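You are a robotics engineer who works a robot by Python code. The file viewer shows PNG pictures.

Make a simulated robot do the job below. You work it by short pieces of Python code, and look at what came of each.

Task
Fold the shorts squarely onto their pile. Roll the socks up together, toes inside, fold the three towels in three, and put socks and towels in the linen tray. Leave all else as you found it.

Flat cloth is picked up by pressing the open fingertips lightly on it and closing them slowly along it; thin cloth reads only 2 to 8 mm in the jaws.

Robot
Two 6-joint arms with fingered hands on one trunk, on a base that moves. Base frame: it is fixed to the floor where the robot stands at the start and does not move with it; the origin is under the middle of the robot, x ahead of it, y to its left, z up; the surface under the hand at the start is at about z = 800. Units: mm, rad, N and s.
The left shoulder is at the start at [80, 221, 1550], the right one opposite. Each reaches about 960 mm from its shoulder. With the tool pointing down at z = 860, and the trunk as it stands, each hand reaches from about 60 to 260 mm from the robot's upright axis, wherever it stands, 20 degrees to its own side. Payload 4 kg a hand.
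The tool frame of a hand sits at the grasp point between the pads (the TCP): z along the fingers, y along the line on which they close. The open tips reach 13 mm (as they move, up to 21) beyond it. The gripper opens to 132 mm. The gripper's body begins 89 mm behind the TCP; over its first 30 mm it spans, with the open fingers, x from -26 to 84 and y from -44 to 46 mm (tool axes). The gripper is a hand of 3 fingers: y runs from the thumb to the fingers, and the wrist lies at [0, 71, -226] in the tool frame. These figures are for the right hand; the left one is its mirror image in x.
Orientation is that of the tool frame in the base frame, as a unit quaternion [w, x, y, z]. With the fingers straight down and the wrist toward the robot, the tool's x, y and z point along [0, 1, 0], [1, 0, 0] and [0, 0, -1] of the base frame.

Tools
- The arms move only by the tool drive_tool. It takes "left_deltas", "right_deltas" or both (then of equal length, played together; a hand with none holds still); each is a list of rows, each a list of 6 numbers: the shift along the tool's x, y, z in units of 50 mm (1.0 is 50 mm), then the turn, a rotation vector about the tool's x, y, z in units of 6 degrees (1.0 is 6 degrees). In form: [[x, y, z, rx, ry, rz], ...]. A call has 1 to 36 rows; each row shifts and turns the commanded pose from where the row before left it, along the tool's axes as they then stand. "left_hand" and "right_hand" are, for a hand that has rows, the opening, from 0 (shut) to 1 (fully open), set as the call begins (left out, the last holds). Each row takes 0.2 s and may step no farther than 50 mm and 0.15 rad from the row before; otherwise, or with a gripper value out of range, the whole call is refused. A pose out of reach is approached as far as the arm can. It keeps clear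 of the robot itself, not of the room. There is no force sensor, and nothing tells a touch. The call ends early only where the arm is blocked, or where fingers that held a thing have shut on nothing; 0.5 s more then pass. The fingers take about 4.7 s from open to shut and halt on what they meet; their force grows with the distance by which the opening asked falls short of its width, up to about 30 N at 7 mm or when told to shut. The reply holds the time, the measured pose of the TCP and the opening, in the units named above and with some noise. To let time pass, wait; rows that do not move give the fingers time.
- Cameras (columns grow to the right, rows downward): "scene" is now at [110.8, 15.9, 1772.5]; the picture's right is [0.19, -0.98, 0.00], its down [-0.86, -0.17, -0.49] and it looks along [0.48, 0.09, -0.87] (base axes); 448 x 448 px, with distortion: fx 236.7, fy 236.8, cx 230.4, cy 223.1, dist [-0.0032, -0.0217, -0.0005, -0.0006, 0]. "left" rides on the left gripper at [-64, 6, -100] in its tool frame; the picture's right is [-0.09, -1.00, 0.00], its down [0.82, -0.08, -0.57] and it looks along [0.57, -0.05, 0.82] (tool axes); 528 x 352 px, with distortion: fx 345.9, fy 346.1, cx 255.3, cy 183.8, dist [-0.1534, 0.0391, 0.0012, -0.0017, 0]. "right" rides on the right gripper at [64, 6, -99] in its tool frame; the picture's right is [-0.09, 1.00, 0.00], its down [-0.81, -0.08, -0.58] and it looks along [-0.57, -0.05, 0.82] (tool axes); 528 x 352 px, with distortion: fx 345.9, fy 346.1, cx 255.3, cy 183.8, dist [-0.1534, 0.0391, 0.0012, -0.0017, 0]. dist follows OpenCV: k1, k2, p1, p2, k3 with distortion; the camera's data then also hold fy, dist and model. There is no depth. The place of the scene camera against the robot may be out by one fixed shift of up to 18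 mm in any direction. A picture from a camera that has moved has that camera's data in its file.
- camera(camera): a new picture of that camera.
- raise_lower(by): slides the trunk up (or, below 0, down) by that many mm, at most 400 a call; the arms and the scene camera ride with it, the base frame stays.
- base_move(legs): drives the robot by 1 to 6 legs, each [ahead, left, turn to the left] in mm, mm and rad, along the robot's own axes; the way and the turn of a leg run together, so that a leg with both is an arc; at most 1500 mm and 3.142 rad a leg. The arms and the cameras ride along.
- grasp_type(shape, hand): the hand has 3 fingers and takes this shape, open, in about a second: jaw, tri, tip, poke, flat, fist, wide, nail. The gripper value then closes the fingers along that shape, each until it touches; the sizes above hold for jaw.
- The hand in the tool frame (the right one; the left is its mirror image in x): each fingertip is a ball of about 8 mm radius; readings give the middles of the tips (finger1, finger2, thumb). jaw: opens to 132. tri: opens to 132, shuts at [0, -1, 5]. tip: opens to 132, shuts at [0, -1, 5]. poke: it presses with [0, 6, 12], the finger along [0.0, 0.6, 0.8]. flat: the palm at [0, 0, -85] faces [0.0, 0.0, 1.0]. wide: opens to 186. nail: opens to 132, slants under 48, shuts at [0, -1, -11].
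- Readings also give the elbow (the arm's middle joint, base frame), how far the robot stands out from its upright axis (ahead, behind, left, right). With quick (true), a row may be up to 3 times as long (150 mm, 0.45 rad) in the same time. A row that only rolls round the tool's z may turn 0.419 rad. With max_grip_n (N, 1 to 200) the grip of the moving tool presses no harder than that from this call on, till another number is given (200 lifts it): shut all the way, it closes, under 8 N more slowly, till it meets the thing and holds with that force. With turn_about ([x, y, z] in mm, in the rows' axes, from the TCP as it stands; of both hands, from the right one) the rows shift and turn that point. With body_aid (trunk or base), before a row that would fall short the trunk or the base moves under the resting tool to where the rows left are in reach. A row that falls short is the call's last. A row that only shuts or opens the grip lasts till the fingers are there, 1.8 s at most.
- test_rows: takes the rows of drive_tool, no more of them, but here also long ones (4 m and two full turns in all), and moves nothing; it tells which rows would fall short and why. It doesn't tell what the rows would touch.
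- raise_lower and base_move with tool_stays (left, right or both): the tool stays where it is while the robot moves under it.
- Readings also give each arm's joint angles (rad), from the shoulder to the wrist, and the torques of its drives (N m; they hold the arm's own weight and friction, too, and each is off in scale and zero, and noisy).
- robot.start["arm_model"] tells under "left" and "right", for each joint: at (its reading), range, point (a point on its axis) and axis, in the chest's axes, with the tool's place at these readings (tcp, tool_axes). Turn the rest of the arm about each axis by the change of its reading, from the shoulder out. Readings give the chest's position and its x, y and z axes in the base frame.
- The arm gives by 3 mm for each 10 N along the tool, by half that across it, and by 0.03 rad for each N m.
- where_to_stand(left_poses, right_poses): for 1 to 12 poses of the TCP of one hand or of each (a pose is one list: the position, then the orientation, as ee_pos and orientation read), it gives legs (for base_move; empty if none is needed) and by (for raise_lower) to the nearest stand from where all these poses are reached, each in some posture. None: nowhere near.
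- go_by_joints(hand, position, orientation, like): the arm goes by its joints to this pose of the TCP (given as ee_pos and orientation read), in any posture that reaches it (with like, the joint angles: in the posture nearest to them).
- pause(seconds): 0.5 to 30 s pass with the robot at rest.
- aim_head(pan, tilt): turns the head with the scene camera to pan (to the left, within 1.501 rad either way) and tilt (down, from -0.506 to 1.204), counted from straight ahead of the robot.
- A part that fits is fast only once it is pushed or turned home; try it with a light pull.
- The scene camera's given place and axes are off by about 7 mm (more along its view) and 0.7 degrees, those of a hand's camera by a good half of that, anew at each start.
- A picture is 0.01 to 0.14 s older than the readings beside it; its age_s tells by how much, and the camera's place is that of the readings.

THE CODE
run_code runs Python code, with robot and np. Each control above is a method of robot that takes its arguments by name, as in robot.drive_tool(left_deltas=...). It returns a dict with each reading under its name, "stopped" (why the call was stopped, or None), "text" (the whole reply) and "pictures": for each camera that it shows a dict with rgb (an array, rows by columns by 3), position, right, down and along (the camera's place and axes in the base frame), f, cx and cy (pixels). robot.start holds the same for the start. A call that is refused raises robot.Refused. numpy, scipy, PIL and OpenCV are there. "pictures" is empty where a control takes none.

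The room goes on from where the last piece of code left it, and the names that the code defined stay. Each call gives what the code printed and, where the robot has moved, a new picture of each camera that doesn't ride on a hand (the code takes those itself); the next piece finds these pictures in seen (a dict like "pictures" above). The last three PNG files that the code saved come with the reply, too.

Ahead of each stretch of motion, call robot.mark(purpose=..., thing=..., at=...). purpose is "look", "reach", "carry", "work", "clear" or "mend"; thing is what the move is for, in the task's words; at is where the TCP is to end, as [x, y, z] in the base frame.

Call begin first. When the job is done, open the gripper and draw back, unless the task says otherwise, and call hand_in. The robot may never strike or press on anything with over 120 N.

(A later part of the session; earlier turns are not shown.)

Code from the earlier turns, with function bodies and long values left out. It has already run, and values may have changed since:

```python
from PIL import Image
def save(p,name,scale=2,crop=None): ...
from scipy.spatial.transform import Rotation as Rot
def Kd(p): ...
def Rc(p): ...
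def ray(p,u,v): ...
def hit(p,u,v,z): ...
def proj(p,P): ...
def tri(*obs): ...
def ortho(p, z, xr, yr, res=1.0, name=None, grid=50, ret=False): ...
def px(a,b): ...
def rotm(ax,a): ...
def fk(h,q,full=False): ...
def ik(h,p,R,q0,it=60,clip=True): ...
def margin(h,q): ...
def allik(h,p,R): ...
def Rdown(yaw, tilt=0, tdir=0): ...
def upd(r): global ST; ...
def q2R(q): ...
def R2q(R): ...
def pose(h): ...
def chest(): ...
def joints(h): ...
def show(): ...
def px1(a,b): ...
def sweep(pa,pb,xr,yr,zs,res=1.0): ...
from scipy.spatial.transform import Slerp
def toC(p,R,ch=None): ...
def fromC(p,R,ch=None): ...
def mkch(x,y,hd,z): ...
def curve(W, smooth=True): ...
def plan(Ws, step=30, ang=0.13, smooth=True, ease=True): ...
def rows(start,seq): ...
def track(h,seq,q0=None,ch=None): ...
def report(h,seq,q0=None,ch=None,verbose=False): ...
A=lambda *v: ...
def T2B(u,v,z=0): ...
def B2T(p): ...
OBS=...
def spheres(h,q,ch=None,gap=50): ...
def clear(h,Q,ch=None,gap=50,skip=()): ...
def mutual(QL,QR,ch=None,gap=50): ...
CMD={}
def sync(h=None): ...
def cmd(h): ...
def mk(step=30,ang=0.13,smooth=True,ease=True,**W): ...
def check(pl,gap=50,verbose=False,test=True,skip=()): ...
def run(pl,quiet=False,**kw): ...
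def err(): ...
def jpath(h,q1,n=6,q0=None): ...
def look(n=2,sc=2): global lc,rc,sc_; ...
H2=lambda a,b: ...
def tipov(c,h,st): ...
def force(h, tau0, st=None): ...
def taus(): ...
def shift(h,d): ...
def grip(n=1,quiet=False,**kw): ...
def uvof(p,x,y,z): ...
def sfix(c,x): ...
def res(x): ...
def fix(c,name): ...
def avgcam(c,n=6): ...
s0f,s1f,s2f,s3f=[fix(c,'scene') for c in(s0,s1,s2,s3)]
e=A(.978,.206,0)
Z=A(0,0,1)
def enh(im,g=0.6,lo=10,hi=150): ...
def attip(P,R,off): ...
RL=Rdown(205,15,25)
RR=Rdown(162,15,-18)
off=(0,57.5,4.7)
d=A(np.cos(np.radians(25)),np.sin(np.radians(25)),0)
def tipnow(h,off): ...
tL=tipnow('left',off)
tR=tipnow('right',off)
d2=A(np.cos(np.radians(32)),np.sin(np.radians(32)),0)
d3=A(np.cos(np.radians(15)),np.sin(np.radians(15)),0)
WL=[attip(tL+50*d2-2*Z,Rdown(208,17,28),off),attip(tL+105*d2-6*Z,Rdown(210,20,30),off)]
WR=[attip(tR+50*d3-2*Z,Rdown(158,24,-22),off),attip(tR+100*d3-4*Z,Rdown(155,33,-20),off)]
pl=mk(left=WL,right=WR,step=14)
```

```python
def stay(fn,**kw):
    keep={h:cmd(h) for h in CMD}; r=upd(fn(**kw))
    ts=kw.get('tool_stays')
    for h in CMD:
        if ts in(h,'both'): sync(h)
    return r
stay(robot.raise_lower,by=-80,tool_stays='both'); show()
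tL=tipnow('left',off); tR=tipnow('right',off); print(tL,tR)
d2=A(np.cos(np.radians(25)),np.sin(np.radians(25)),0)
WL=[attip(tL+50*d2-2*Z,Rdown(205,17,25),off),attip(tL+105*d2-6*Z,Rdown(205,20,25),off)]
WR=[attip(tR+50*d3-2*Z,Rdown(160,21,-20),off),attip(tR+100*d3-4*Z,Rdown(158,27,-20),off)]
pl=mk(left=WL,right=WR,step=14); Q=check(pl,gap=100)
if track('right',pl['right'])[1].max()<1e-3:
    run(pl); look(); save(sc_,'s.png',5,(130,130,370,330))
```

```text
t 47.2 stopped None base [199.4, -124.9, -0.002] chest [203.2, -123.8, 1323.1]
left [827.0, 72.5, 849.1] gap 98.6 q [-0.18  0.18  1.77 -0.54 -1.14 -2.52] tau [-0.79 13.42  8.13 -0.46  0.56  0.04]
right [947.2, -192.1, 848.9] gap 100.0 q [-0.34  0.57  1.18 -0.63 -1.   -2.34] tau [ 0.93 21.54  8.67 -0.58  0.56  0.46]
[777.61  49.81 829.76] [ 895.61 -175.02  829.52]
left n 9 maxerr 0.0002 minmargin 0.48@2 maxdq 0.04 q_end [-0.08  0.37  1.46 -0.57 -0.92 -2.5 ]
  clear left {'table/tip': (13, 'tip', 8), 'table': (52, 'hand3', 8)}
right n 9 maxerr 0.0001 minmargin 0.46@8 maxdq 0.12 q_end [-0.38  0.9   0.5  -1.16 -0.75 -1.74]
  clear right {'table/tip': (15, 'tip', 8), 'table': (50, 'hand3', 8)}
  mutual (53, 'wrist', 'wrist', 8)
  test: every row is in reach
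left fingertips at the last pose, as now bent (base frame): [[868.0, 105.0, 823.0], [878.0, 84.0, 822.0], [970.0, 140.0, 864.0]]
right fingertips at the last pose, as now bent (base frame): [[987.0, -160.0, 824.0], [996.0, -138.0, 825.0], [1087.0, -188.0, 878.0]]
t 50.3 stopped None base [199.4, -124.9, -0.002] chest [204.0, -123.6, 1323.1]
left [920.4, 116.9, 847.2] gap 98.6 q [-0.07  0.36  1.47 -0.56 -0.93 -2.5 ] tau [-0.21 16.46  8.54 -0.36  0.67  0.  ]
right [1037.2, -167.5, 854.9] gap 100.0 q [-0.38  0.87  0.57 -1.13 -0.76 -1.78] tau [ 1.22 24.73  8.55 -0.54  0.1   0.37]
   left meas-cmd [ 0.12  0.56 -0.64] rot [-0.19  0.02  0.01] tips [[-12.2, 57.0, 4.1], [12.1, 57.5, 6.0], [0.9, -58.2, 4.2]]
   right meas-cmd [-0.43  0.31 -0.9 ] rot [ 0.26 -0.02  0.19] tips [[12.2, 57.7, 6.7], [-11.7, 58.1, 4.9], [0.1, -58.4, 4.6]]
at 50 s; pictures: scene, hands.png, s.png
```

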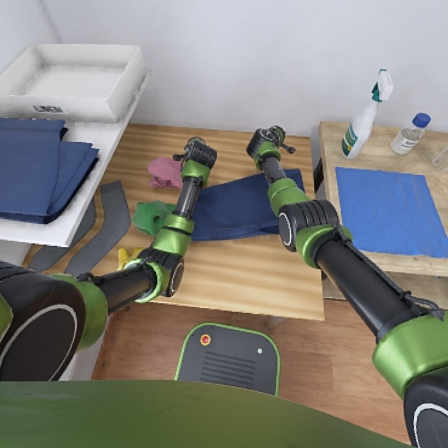

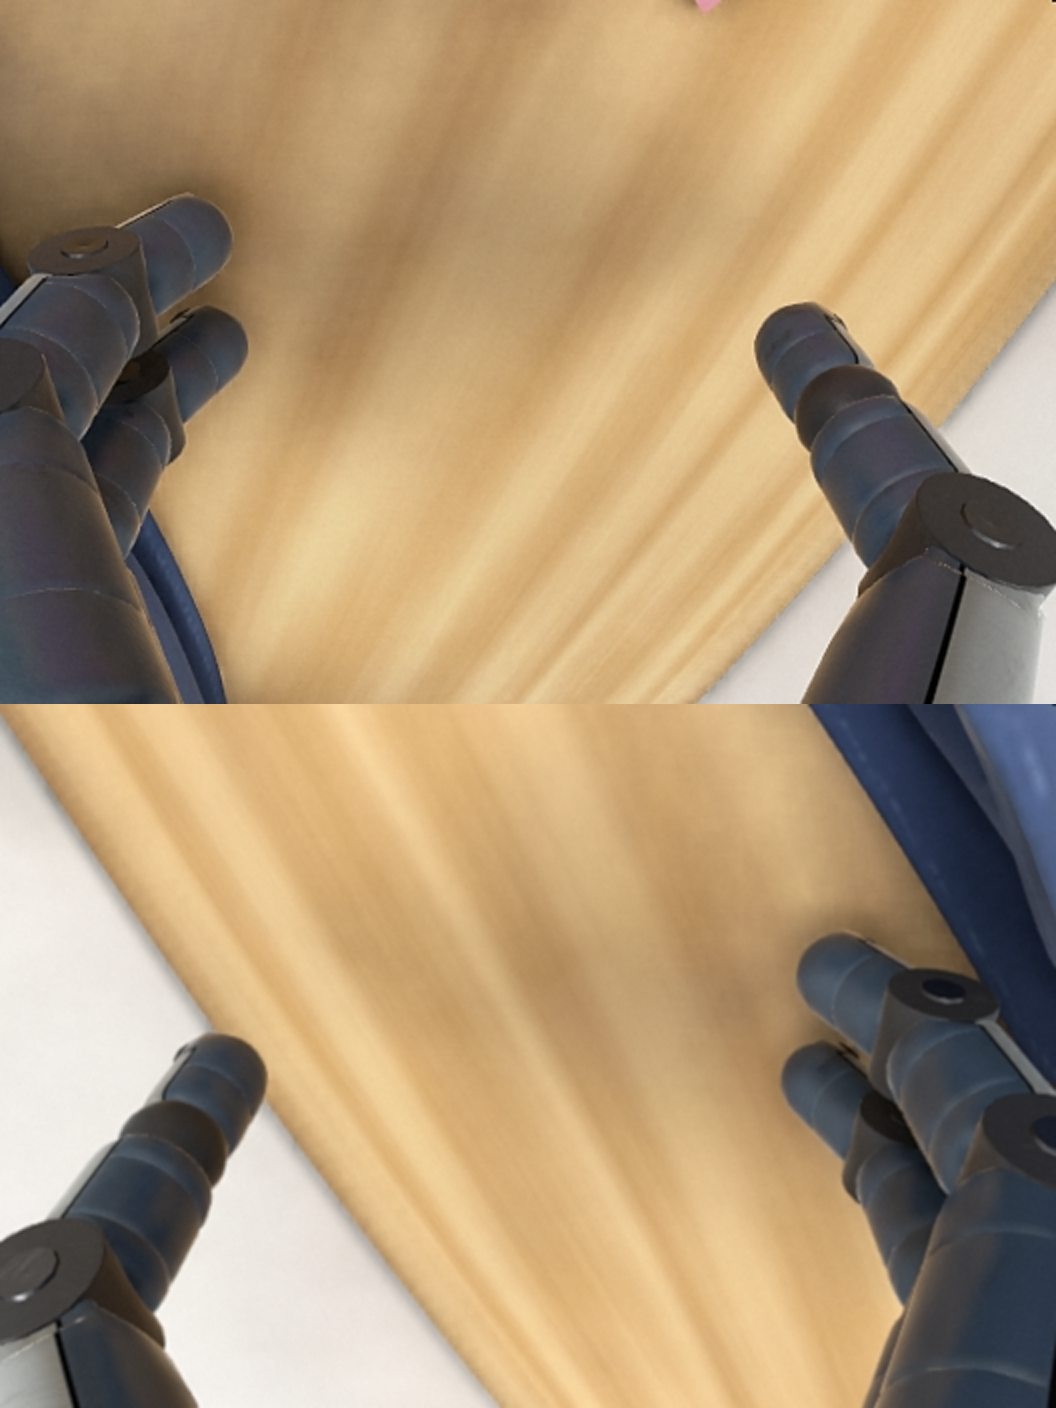

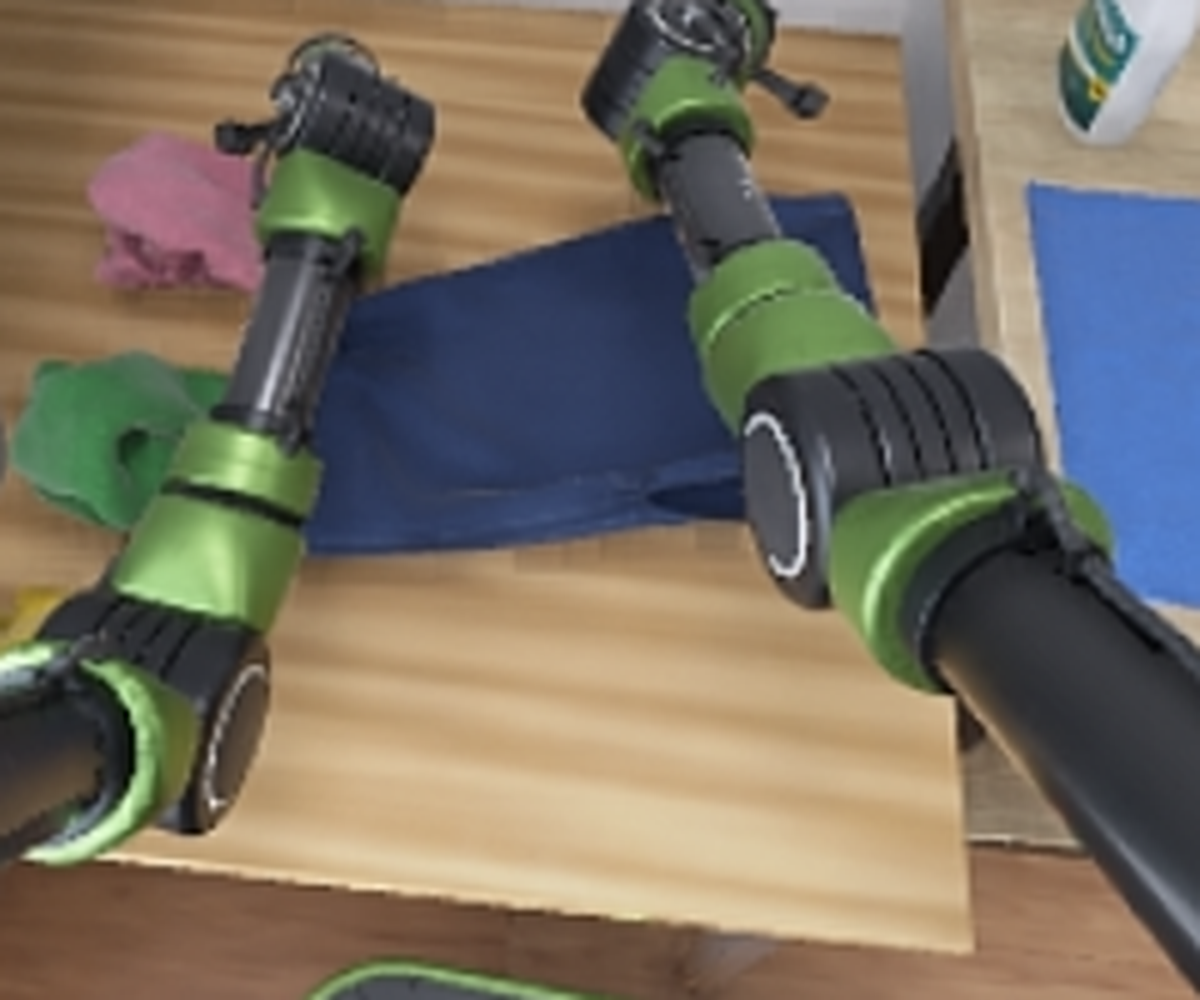

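```python
WL=[(A(880,110,905),Rdown(205,14,25)),(A(740,105,965),Rdown(205,5,25))]
WR=[(A(985,-200,920),Rdown(160,20,-20)),(A(830,-335,975),Rdown(165,5,-20))]
pl=mk(left=WL,right=WR,step=40); Q=check(pl,gap=100)
robot.mark(purpose='clear',thing='shorts',at=[830,-335,975])
run(pl,left_hand=0.5,right_hand=0.5); look(); s5,l5,r5=sc_,lc,rc
a=ortho(lc,812,(560,1060),(-360,200),0.7); b=ortho(rc,812,(560,1060),(-380,180),0.7)
Image.fromarray(np.hstack([a,b])).save('o2.png')
s_=dict(sc_); s_['rgb']=enh(s_['rgb'],1.0,25,170)
_=ortho(s_,812,(550,1050),(-400,220),0.55,'o.png')
```

```text
left n 9 maxerr 0.0000 minmargin 0.21@8 maxdq 0.12 q_end [-0.07  0.21  2.17 -0.36 -1.65 -2.79]
  clear left {'table/tip': (30, 'tip', 0)}
right n 9 maxerr 0.0001 minmargin 0.11@8 maxdq 0.29 q_end [-0.08  0.41  1.89 -0.24 -1.55 -2.9 ]
  clear right {'table/tip': (34, 'tip', 0)}
  mutual (58, 'wrist', 'wrist', 0)
  test: every row is in reach
left fingertips at the last pose, as now bent (base frame): [[683.0, 92.0, 955.0], [693.0, 70.0, 954.0], [792.0, 130.0, 966.0]]
right fingertips at the last pose, as now bent (base frame): [[771.0, -333.0, 963.0], [777.0, -310.0, 964.0], [886.0, -351.0, 975.0]]
t 53.3 stopped None base [199.4, -124.9, -0.002] chest [202.9, -124.3, 1323.1]
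left [739.8, 104.9, 964.2] gap 65.3 q [-0.08  0.2   2.18 -0.36 -1.65 -2.79] tau [-0.31 12.34  6.79 -0.21  0.62 -0.01]
right [829.9, -336.3, 973.9] gap 66.0 q [-0.07  0.4   1.9  -0.23 -1.54 -2.9 ] tau [-0.03 17.54  6.7  -0.25  0.58  0.45]
   left meas-cmd [-0.2 -0.1 -0.8] rot [ 0.14 -0.03  0.01] tips [[-11.9, 40.9, 5.2], [12.8, 40.5, 6.1], [0.0, -41.2, 3.1]]
   right meas-cmd [-0.1 -1.3 -1.1] rot [ 0.24 -0.17  0.22] tips [[12.2, 41.3, 4.8], [-11.3, 41.9, 4.9], [-0.2, -42.5, 3.8]]
at 53 s; pictures: scene, hands.png, o2.png, o.png
```

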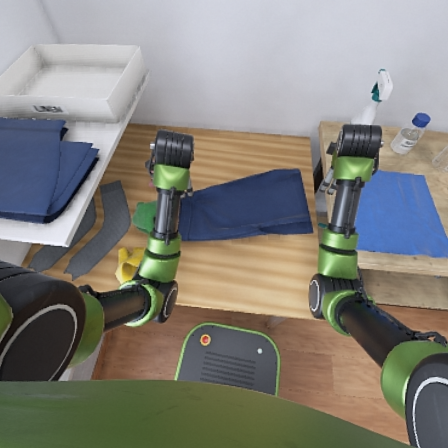

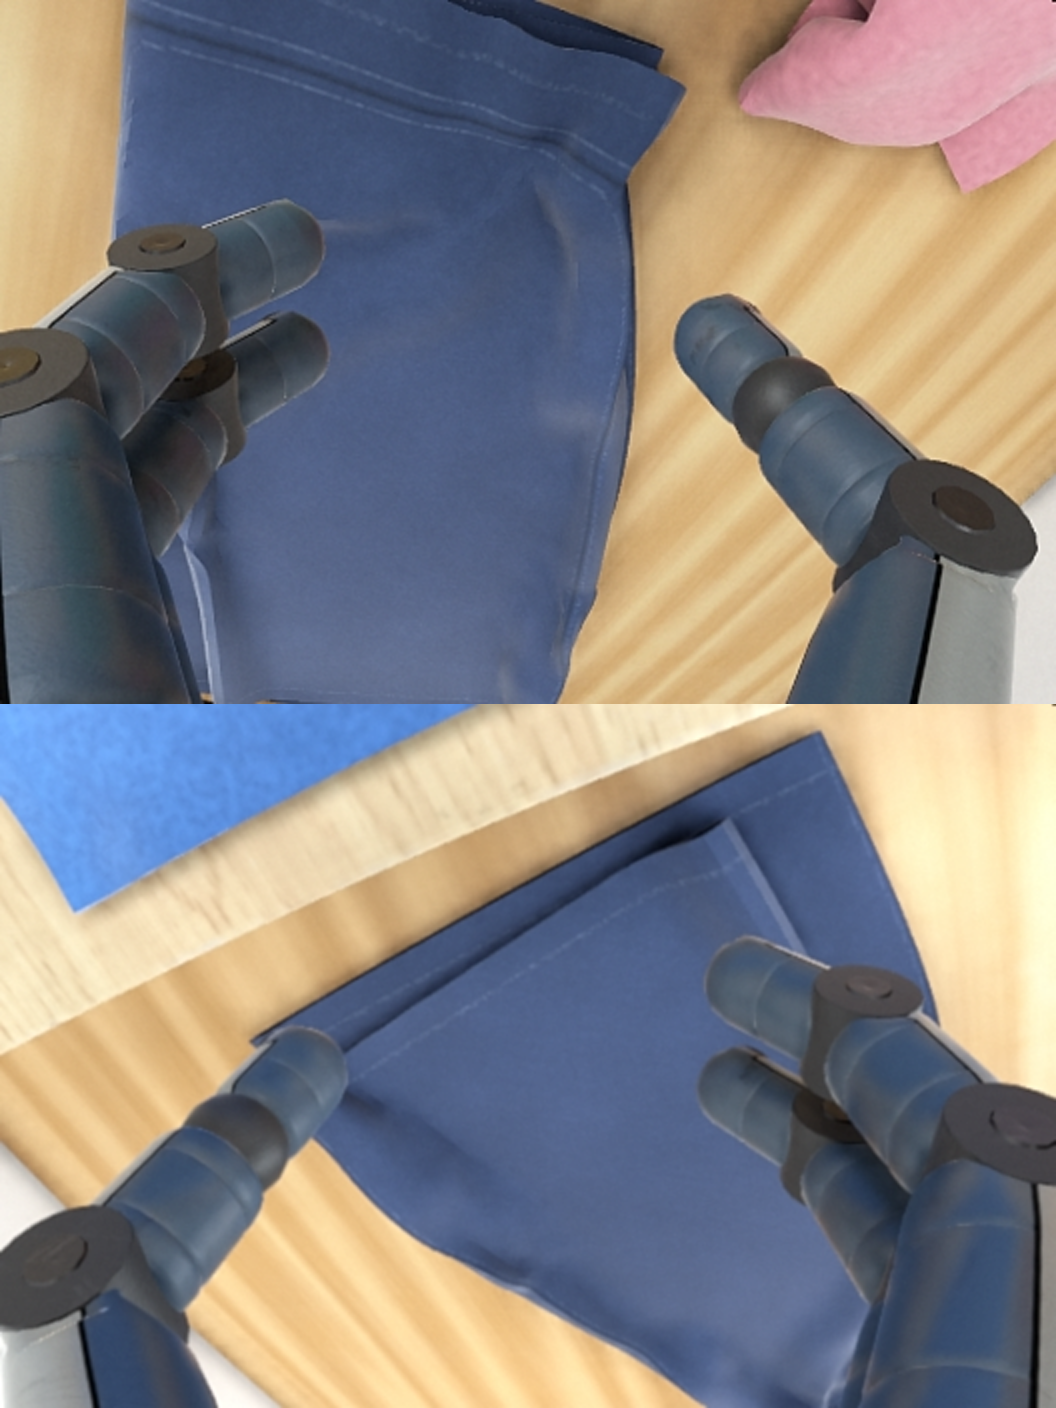

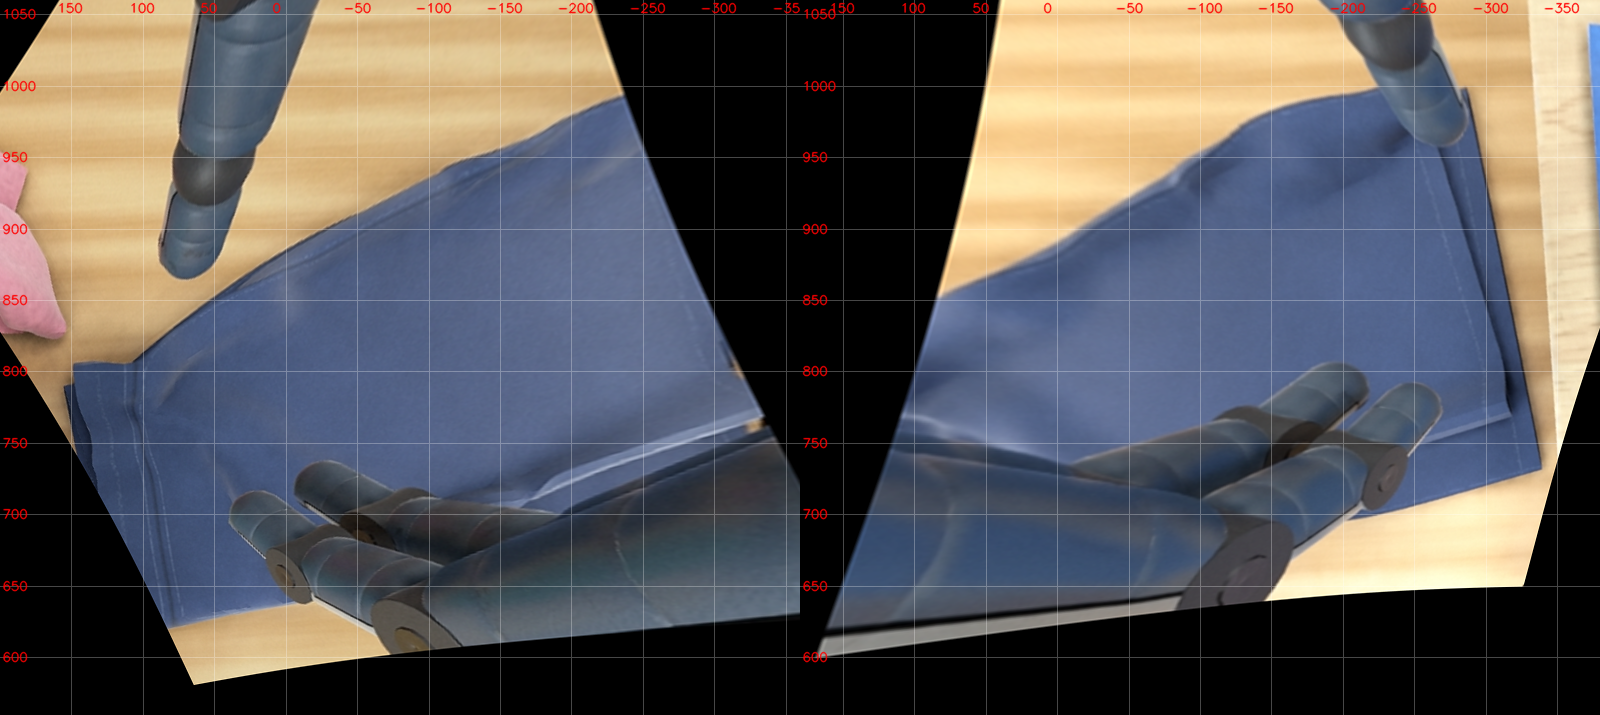

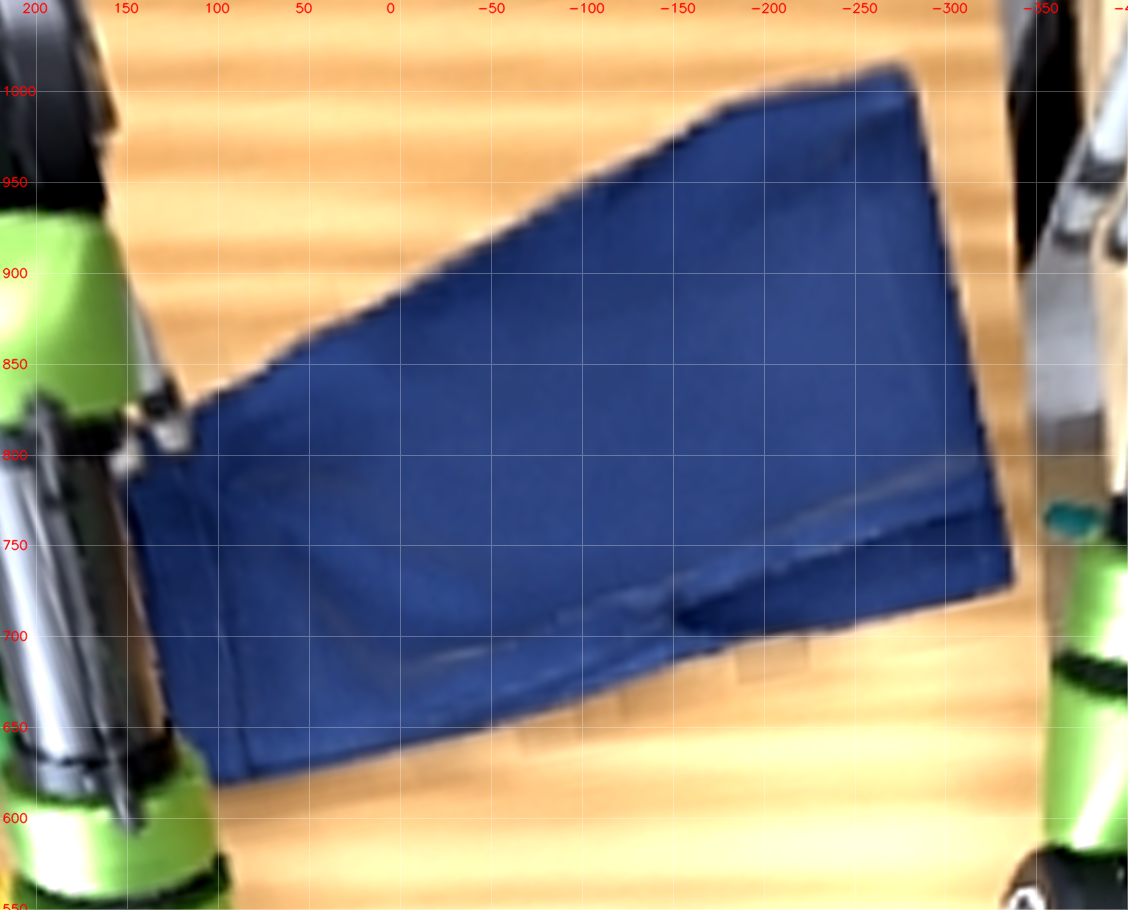

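```python
zs=np.arange(1110,1200,5); print(zs)
for a,b in((s0f,s2f),(s0f,s5),(s1f,s5),(s0f,s3f)):
    print('notch',sweep(a,b,(640,745),(235,420),zs,2.0))
    print('corner',sweep(a,b,(415,460),(205,330),zs,2.0))
ims=[ortho(p,1153,(400,1100),(180,660),1.0) for p in (s0f,s2f,s5)]
Image.fromarray(np.hstack(ims)).save('o.png')
save(s5,'s.png',6,(0,30,170,260))
```

```text
[1110 1115 1120 1125 1130 1135 1140 1145 1150 1155 1160 1165 1170 1175 1180 1185 1190 1195]
notch [0.68 0.73 0.77 0.8  0.82 0.83 0.84 0.84 0.81 0.77 0.7  0.62 0.56 0.53 0.5  0.5  0.44 0.33]
corner [0.93 0.94 0.94 0.92 0.89 0.84 0.78 0.68 0.55 0.48 0.55 0.65 0.68 0.65 0.61 0.56 0.52 0.48]
notch [0.5  0.57 0.59 0.61 0.66 0.69 0.65 0.62 0.6  0.51 0.42 0.37 0.35 0.34 0.31 0.3  0.23 0.21]
corner [0.89 0.9  0.87 0.8  0.73 0.65 0.57 0.46 0.32 0.27 0.32 0.38 0.39 0.35 0.26 0.19 0.16 0.14]
notch [0.5  0.53 0.56 0.58 0.62 0.69 0.74 0.78 0.79 0.74 0.64 0.53 0.44 0.37 0.28 0.25 0.19 0.08]
corner [0.91 0.9  0.9  0.89 0.88 0.87 0.87 0.87 0.87 0.86 0.86 0.81 0.74 0.67 0.61 0.56 0.52 0.48]
notch [0.68 0.73 0.77 0.81 0.83 0.85 0.84 0.82 0.79 0.74 0.67 0.6  0.55 0.51 0.49 0.5  0.43 0.33]
corner [0.92 0.94 0.94 0.92 0.89 0.85 0.79 0.69 0.55 0.49 0.55 0.64 0.67 0.65 0.61 0.56 0.51 0.48]
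at 53 s; pictures: o.png, s.png
```

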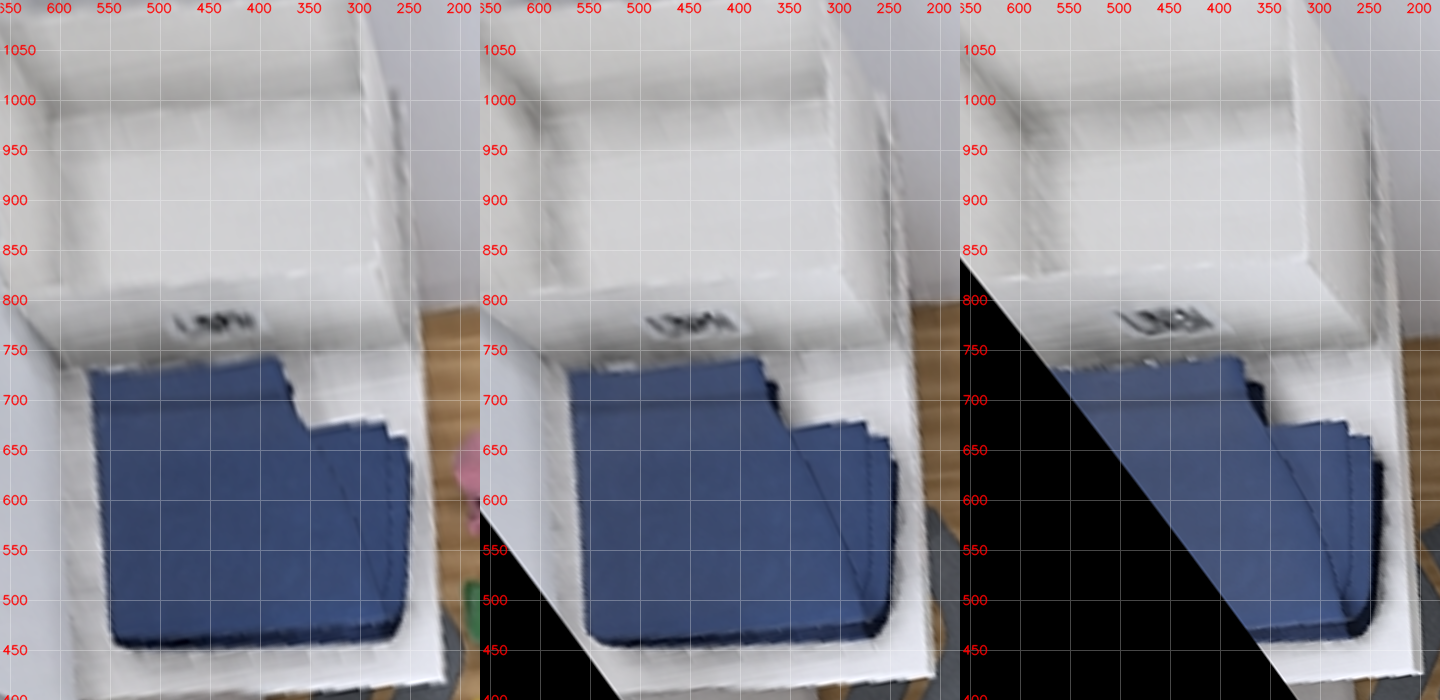

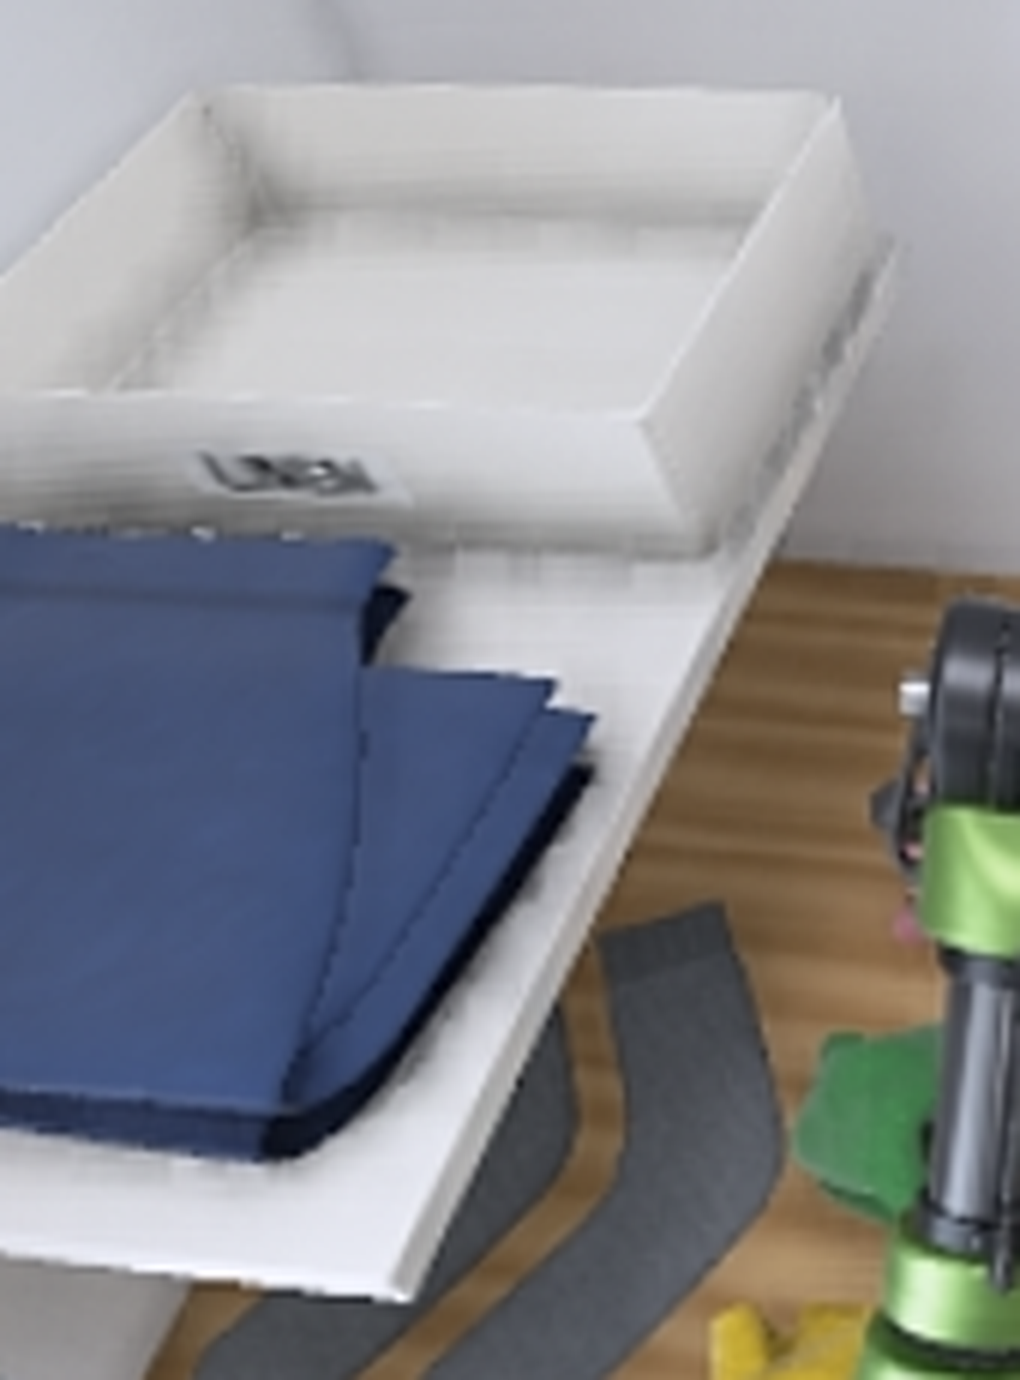

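```python
OBS['shelf']=((20,598,1095),(700,1010,1122)); OBS['pile']=((70,630,1122),(355,935,1153))
f_=A(.206,-.978,0); 
def PS(s,c,z): return A(601,118,z)+s*f_+c*e
gR=PS(268,260,818); gL=PS(268,68,818); print(gR,gL)
for cz in (1240,1270,1300,1323):
    ch=mkch(203,-124,0,cz)
    for yw in (105,115,125):
        print(cz,yw,'R',[(q,round(margin('right',q),2)) for q in allik('right',*toC(gR,Rdown(yw),ch)) if q[4]<0],'L',[(q,round(margin('left',q),2)) for q in allik('left',*toC(gL,Rdown(yw),ch)) if q[4]<0])
# lay-down poses
for bx in (-50,0,50):
  for cz in (1500,1580):
    ch=mkch(bx,190,4,cz); print('base',bx,cz)
    for (x,z,t) in((725,1440,80),(640,1345,70),(475,1185,60)):
        print('   ',x,z,'L',[(q,round(margin('left',q),2)) for q in allik('left',*toC(A(x,510,z),Rdown(14,t,4),ch)) if q[4]<0 and abs(q[3])<2],'R',[(q,round(margin('right',q),2)) for q in allik('right',*toC(A(x+12,318,z),Rdown(20,t,4),ch)) if q[4]<0 and abs(q[3])<2])
```

```text
[910.49 -90.54 818.  ] [ 722.71 -130.1   818.  ]
1240 105 R [(array([-0.49,  1.13,  0.33, -0.68, -1.63, -1.33]), 0.3)] L [(array([-0.36,  0.29,  1.85,  0.56, -1.67,  2.38]), 0.34)]
1240 115 R [(array([-0.49,  1.  ,  0.59, -0.7 , -1.63, -1.55]), 0.38)] L [(array([-0.37,  0.27,  1.88,  0.46, -1.6 ,  2.53]), 0.41)]
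1240 125 R [(array([-0.49,  0.93,  0.74, -0.69, -1.57, -1.73]), 0.44)] L [(array([-0.4 ,  0.25,  1.9 ,  0.35, -1.54,  2.68]), 0.32)]
1270 105 R [] L [(array([-0.36,  0.26,  1.8 ,  0.55, -1.6 ,  2.34]), 0.41)]
1270 115 R [(array([-0.49,  1.04,  0.43, -0.7 , -1.53, -1.47]), 0.39)] L [(array([-0.37,  0.23,  1.83,  0.46, -1.52,  2.49]), 0.48)]
1270 125 R [(array([-0.49,  0.94,  0.63, -0.69, -1.49, -1.67]), 0.51)] L [(array([-0.4 ,  0.22,  1.86,  0.35, -1.46,  2.65]), 0.35)]
1300 105 R [] L [(array([-0.36,  0.23,  1.74,  0.55, -1.53,  2.29]), 0.48)]
1300 115 R [] L [(array([-0.37,  0.21,  1.77,  0.46, -1.45,  2.45]), 0.55)]
1300 125 R [(array([-0.49,  0.98,  0.46, -0.7 , -1.4 , -1.58]), 0.43)] L [(array([-0.4 ,  0.19,  1.8 ,  0.36, -1.38,  2.62]), 0.38)]
1323 105 R [] L [(array([-0.36,  0.22,  1.69,  0.56, -1.47,  2.26]), 0.53)]
1323 115 R [] L [(array([-0.37,  0.19,  1.73,  0.47, -1.39,  2.42]), 0.58)]
1323 125 R [] L [(array([-0.4 ,  0.17,  1.75,  0.36, -1.32,  2.6 ]), 0.4)]
base -50 1500
    725 1440 L [(array([ 0.11,  0.83,  1.77,  0.19, -1.9 ,  0.11]), 0.11)] R [(array([-0.55,  0.98,  1.4 , -0.53, -1.8 ,  0.13]), 0.21)]
    640 1345 L [] R [(array([-0.62,  0.77,  1.63, -0.51, -2.  ,  0.15]), 0.01)]
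    475 1185 L [] R []
base -50 1580
    725 1440 L [(array([ 0.11,  0.67,  1.77,  0.19, -1.75,  0.08]), 0.26)] R [(array([-0.55,  0.85,  1.4 , -0.52, -1.68,  0.19]), 0.32)]
    640 1345 L [(array([ 0.14,  0.44,  1.97,  0.19, -1.9 ,  0.07]), 0.11)] R [(array([-0.62,  0.64,  1.6 , -0.48, -1.86,  0.23]), 0.15)]
    475 1185 L [(array([ 0.24, -0.08,  2.22,  0.2 , -1.82, -0.04]), 0.19)] R [(array([-0.83,  0.26,  1.81, -0.42, -1.92,  0.47]), 0.09)]
base 0 1500
    725 1440 L [] R [(array([-0.61,  0.9 ,  1.58, -0.58, -1.9 ,  0.1 ]), 0.1)]
    640 1345 L [] R []
    475 1185 L [] R []
base 0 1580
    725 1440 L [(array([ 0.13,  0.58,  1.96,  0.2 , -1.84,  0.09]), 0.16)] R [(array([-0.61,  0.76,  1.59, -0.55, -1.78,  0.18]), 0.22)]
    640 1345 L [(array([ 0.17,  0.34,  2.14,  0.21, -1.97,  0.07]), 0.04)] R [(array([-0.69,  0.56,  1.75, -0.52, -1.94,  0.24]), 0.06)]
    475 1185 L [(array([ 0.29, -0.2 ,  2.34,  0.22, -1.82, -0.09]), 0.18)] R [(array([-0.92,  0.18,  1.91, -0.44, -1.98,  0.54]), 0.03)]
base 50 1500
    725 1440 L [] R [(array([-0.67,  0.83,  1.74, -0.63, -2.  ,  0.08]), 0.01)]
    640 1345 L [] R []
    475 1185 L [] R []
base 50 1580
    725 1440 L [(array([ 0.16,  0.49,  2.13,  0.23, -1.93,  0.09]), 0.08)] R [(array([-0.67,  0.68,  1.75, -0.6 , -1.87,  0.17]), 0.13)]
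    640 1345 L [] R []
    475 1185 L [(array([ 0.37, -0.34,  2.45,  0.24, -1.81, -0.17]), 0.11)] R []
at 53 s; pictures: none, as the robot has not moved
```

```python
OBS['towels']=((15,535,800),(540,730,872))
sync()
HR=(A(910,-90.5,955),Rdown(113)); HL=(A(660,0,1000),Rdown(105,10,10))
qR,_=ik('right',*toC(*HR),[-0.49,1.0,0.59,-0.7,-1.63,-1.55]); qL,_=ik('left',*toC(*HL),[-0.3,0.2,2.0,0.5,-1.6,2.3])
print(qL,qR)
WL=jpath('left',qL,16); WL[-1]=HL
p0,R0=cmd('right'); sl=Slerp([0,1],Rot.from_matrix([R0,HR[1]]))
WR=[(p0+(HR[0]-p0)*t,sl(t).as_matrix()) for t in np.linspace(0,1,17)[1:]]
for a,b in zip(WL,WR): print(a[0].round(),a[1][:,2],b[0].round())
pl=mk(left=WL,right=WR,step=45,ang=0.148); Q=check(pl,gap=60)
```

```text
[-0.1   0.17  2.37  0.67 -2.    2.33] [-0.49  1.02  0.72 -0.71 -1.76 -1.62]
[747.  65. 969.] [ 0.17 -0.19 -0.97] [ 835. -321.  973.]
[758.  30. 982.] [ 0.27 -0.38 -0.88] [ 840. -306.  972.]
[ 771.    3. 1000.] [ 0.39 -0.52 -0.76] [ 845. -290.  970.]
[ 784.  -16. 1022.] [ 0.51 -0.61 -0.61] [ 850. -275.  969.]
[ 796.  -26. 1043.] [ 0.63 -0.62 -0.47] [ 855. -259.  968.]
[ 807.  -27. 1062.] [ 0.74 -0.58 -0.35] [ 860. -244.  967.]
[ 816.  -21. 1076.] [ 0.83 -0.49 -0.26] [ 865. -229.  966.]
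[ 820.  -11. 1084.] [ 0.9  -0.37 -0.23] [ 870. -213.  964.]
[ 820.    2. 1084.] [ 0.94 -0.23 -0.24] [ 875. -198.  963.]
[ 814.   14. 1077.] [ 0.95 -0.1  -0.31] [ 880. -183.  962.]
[ 802.   24. 1064.] [ 0.91  0.02 -0.42] [ 885. -167.  961.]
[ 784.   30. 1048.] [ 0.83  0.1  -0.55] [ 890. -152.  960.]
[ 760.   30. 1032.] [ 0.71  0.14 -0.69] [ 895. -137.  959.]
[ 730.   25. 1016.] [ 0.55  0.14 -0.82] [ 900. -121.  957.]
[ 696.   15. 1005.] [ 0.37  0.1  -0.92] [ 905. -106.  956.]
[ 660.    0. 1000.] [ 0.17  0.03 -0.98] [910. -90. 955.]
left n 35 maxerr 0.0000 minmargin 0.01@34 maxdq 0.16 q_end [-0.1   0.17  2.37  0.67 -2.    2.33]
  clear left {'towels': (50, 'elbow', 0)}
right n 35 maxerr 0.0000 minmargin 0.12@0 maxdq 0.08 q_end [-0.49  1.02  0.72 -0.71 -1.76 -1.62]
  clear right {'other/tip': (59, 'tip', 0)}
  mutual (44, 'hand6', 'fore', 34)
  test: every row is in reach
left fingertips at the last pose, as now bent (base frame): [[661.0, 43.0, 997.0], [639.0, 37.0, 992.0], [671.0, -40.0, 997.0]]
right fingertips at the last pose, as now bent (base frame): [[883.0, -57.0, 950.0], [905.0, -48.0, 950.0], [926.0, -129.0, 951.0]]
at 53 s; pictures: scene
```

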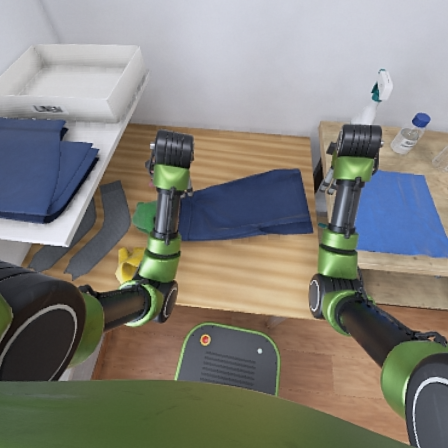

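```python
HL=(A(700,35,960),Rdown(105,12,10))
qL,_=ik('left',*toC(*HL),[-0.3,0.2,2.0,0.5,-1.6,2.3])
WL=jpath('left',qL,16); WL[-1]=HL
pl=mk(left=WL,right=WR,step=45,ang=0.148); Q=check(pl,gap=60)
ch=mkch(203,-124,0,1255)
clear('left',[Q['left'][-1]],ch); clear('right',[Q['right'][-1]],ch)
q1,_=ik('right',*toC(gR,Rdown(113),ch),Q['right'][-1]); print(q1,_); mutual([Q['left'][-1]],[q1],ch)
q2,_=ik('left',*toC(gL,Rdown(104),ch),Q['left'][-1]); print(q2,_); clear('left',[q2],ch)
for t in (30,40,50):
    q3,_=ik('right',*toC(gR+28*Z,Rdown(113,t,105),ch),q1); print(t,q3,_); mutual([q2],[q3],ch); clear('right',[q3],ch,gap=0)
```

```text
left n 35 maxerr 0.0000 minmargin 0.12@34 maxdq 0.15 q_end [ 0.    0.15  2.24  0.67 -1.89  2.14]
  clear left {'towels': (48, 'elbow', 33)}
right n 35 maxerr 0.0000 minmargin 0.12@0 maxdq 0.07 q_end [-0.49  1.02  0.72 -0.71 -1.76 -1.62]
  clear right {'other/tip': (59, 'tip', 0)}
  mutual (63, 'hand7', 'wrist', 26)
  test: every row is in reach
left fingertips at the last pose, as now bent (base frame): [[701.0, 78.0, 957.0], [679.0, 72.0, 951.0], [711.0, -5.0, 958.0]]
right fingertips at the last pose, as now bent (base frame): [[883.0, -57.0, 950.0], [905.0, -48.0, 950.0], [926.0, -129.0, 951.0]]
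  clear left {'table': (29, 'elbow', 0), 'towels': (11, 'elbow', 0)}
  clear right {}
[-0.49  1.04  0.48 -0.69 -1.59 -1.47] 5.797029250193112e-05
  mutual (62, 'hand6', 'fore', 0)
[-0.36  0.27  1.82  0.56 -1.64  2.34] 4.957520377984177e-05
  clear left {'table/tip': (3, 'tip', 0), 'table': (35, 'elbow', 0), 'towels': (44, 'elbow', 0)}
30 [-0.31  0.92  0.81 -0.17 -1.65 -1.66] 2.822335446984596e-06
  mutual (21, 'hand8', 'fore', 0)
  clear right {'table/tip': (28, 'tip', 0), 'table': (52, 'hand5', 0)}
40 [-0.25  0.92  0.78  0.01 -1.61 -1.69] 6.170123035048803e-05
  mutual (42, 'hand8', 'fore', 0)
  clear right {'table/tip': (27, 'tip', 0), 'table': (42, 'hand5', 0)}
50 [-0.19  0.93  0.71  0.18 -1.56 -1.73] 5.332926270772547e-06
  mutual (63, 'hand8', 'fore', 0)
  clear right {'table/tip': (27, 'tip', 0), 'table': (32, 'hand5', 0)}
at 53 s; pictures: scene
```

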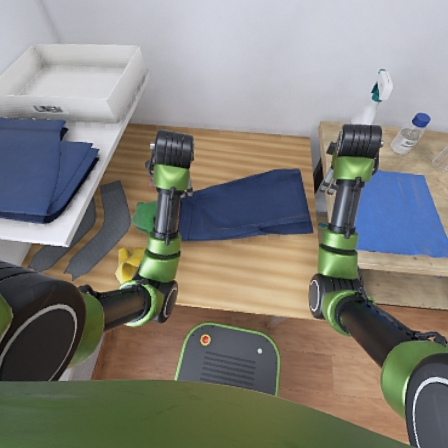

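```python
robot.mark(purpose='reach',thing='shorts',at=list(gR))
run(pl,left_hand=0.42,right_hand=0.42,quiet=True)
upd(robot.raise_lower(by=-66)); show(); err(); look()
b=ortho(rc,816,(760,1000),(-220,40),0.35,grid=20)
a=ortho(lc,816,(600,840),(-220,100),0.35,grid=20)
Image.fromarray(np.hstack([a,b])).save('o.png')
```

```text
t 62.8 stopped None base [199.4, -124.9, -0.002] chest [203.6, -123.2, 1257.2]
left [700.0, 35.4, 895.5] gap 55.8 q [-0.    0.14  2.25  0.68 -1.89  2.15] tau [-0.75  9.82  6.44  0.24  0.59 -0.06]
right [910.0, -90.1, 889.5] gap 55.1 q [-0.49  1.    0.76 -0.72 -1.77 -1.63] tau [ 0.38 24.79  8.08 -0.57 -0.08  0.36]
   left meas-cmd [0.01 0.4  1.55] rot [-0.06  0.02 -0.1 ] tips [[-12.3, 34.7, 5.0], [12.2, 35.3, 4.8], [-0.4, -36.3, 3.6]]
   right meas-cmd [0.01 0.4  0.61] rot [-0.22 -0.06 -0.04] tips [[12.2, 35.7, 5.4], [-12.1, 34.7, 5.4], [-0.1, -35.6, 4.2]]
at 63 s; pictures: scene, hands.png, o.png
```

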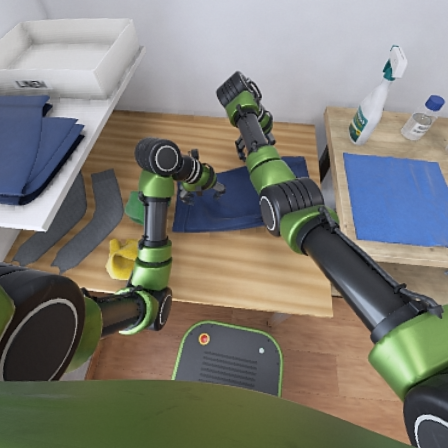

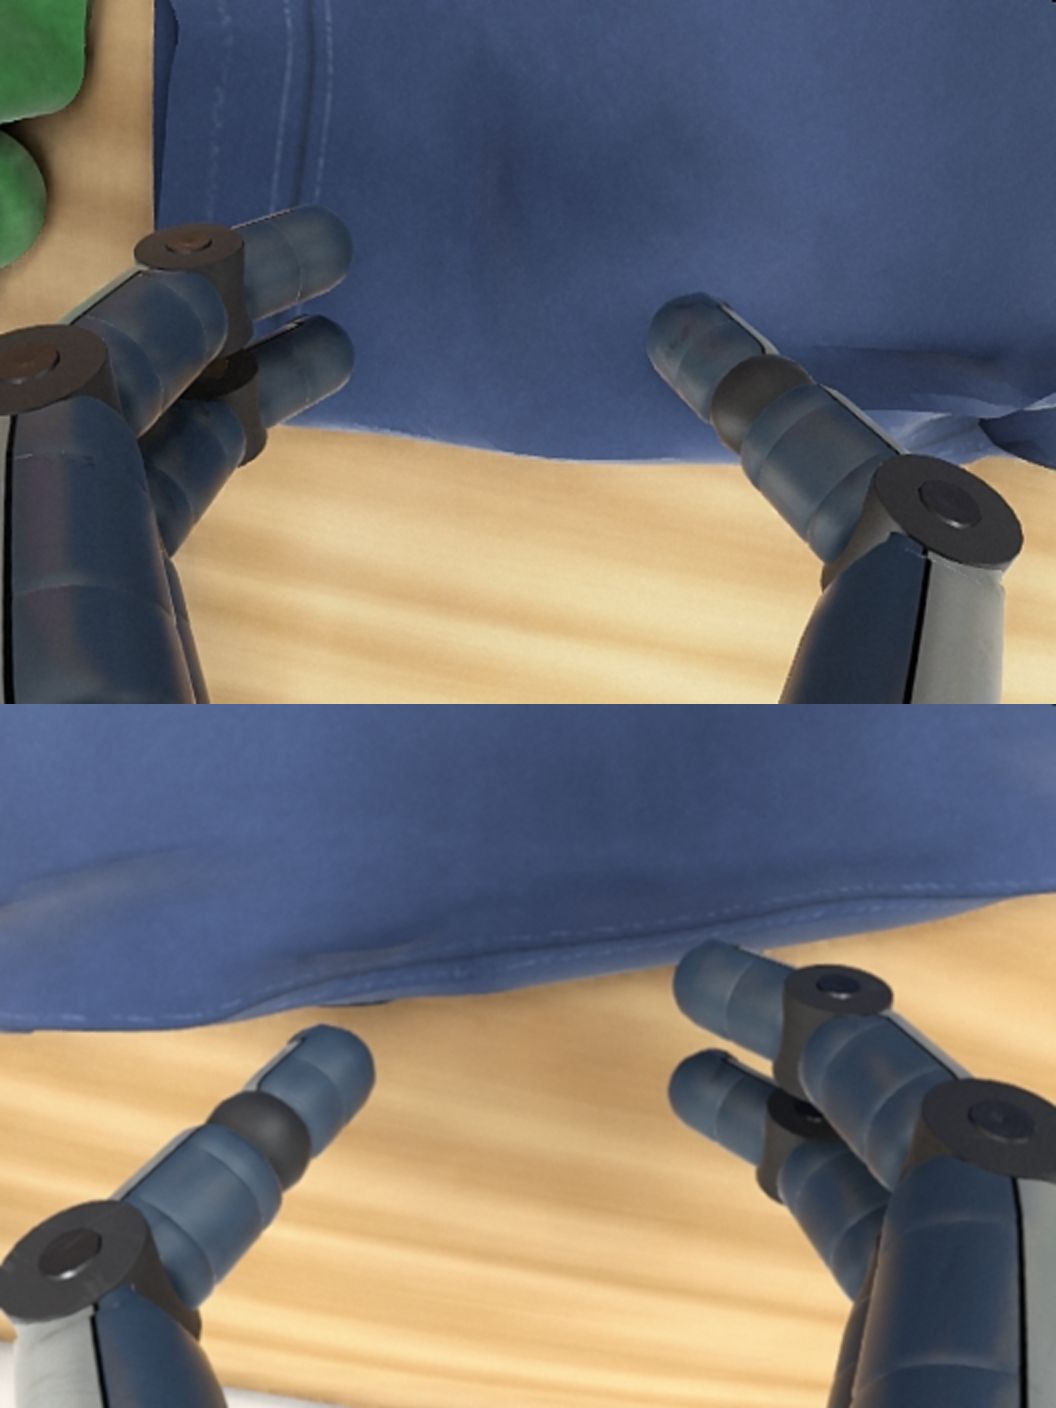

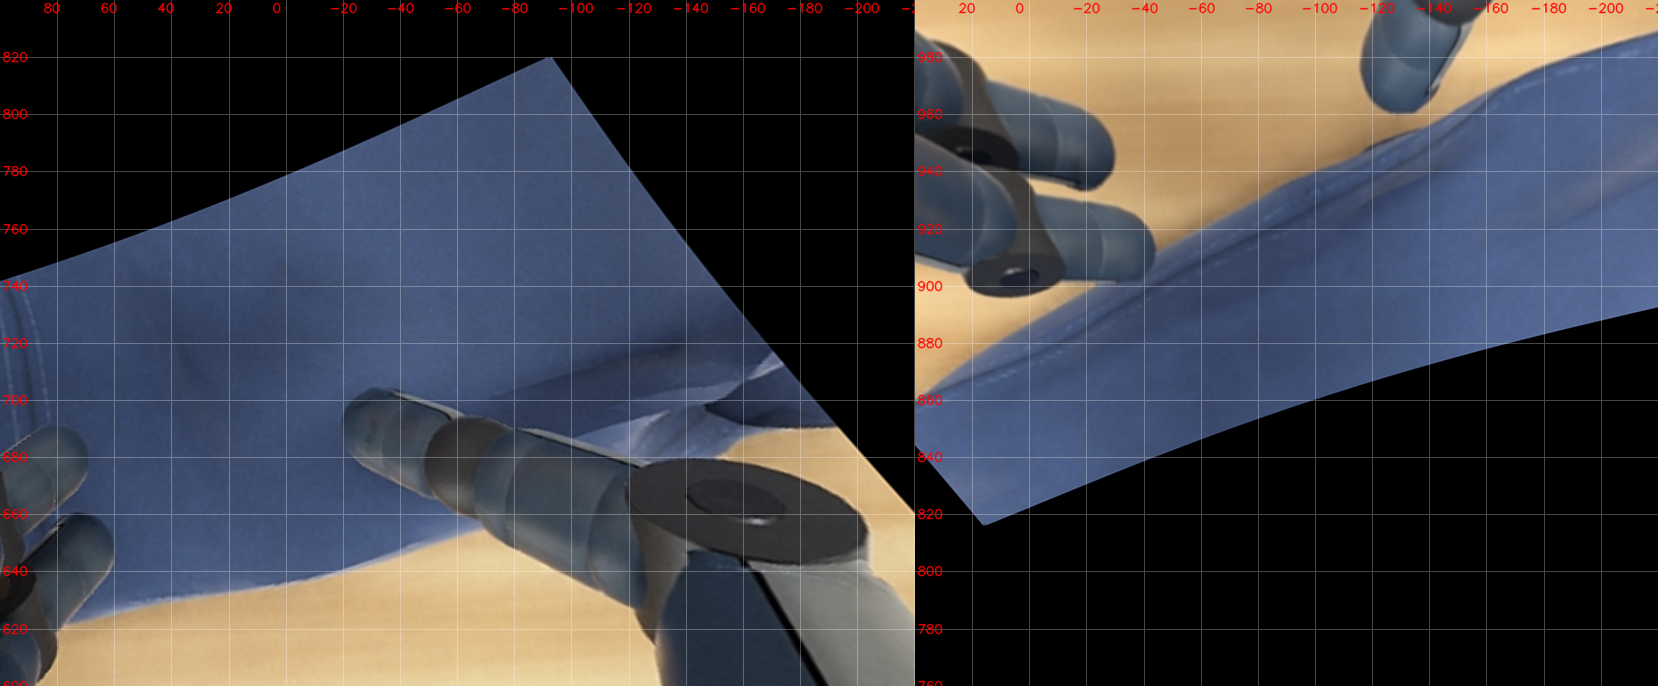

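```python
def down(h,xy,R,z,via=25,step=16,**kw):
    pl=mk(**{h:[(A(xy[0],xy[1],z+via),R),(A(xy[0],xy[1],z),R)]},step=step)
    Q,E=track(h,pl[h]); assert E.max()<1e-3,E
    run(pl,quiet=True,**kw); dz=pose(h)[0][2]-z; print(h,'at',pose(h)[0],'dz',round(dz,1)); return dz
dz=down('right',(902,-93),Rdown(113),816)
if dz<1.8:
    run(mk(right=[shift('right',(0,0,-(2.5-dz)))]))
```

```text
right at [901.7 -92.8 818.6] dz 2.6
at 65 s; pictures: scene
```

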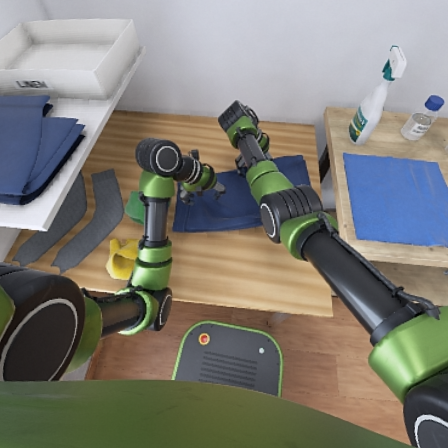

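```python
grip(2,right=0); look()
```

```text
t 68.1 stopped None base [199.4, -124.9, -0.002] chest [202.2, -123.2, 1257.4]
left [699.5, 35.1, 895.0] gap 55.8 q [-0.    0.14  2.25  0.67 -1.89  2.15] tau [-0.27 10.16  6.93  0.33  0.52 -0.05]
right [901.7, -92.2, 818.5] gap 5.8 q [-0.5   0.96  0.64 -0.7  -1.65 -1.52] tau [ 1.38 20.97  6.22 -0.59  0.06  0.44]
   left meas-cmd [0.47 0.1  0.25] rot [-0.06  0.09 -0.1 ] tips [[-12.3, 34.7, 5.0], [12.2, 35.3, 4.8], [-0.4, -36.3, 3.6]]
   right meas-cmd [-0.4   0.62  2.61] rot [-0.08 -0.14 -0.05] tips [[11.7, 13.0, 3.4], [-11.7, 14.3, 5.4], [-0.6, -6.4, 3.6]]
at 68 s; pictures: scene, hands.png
```

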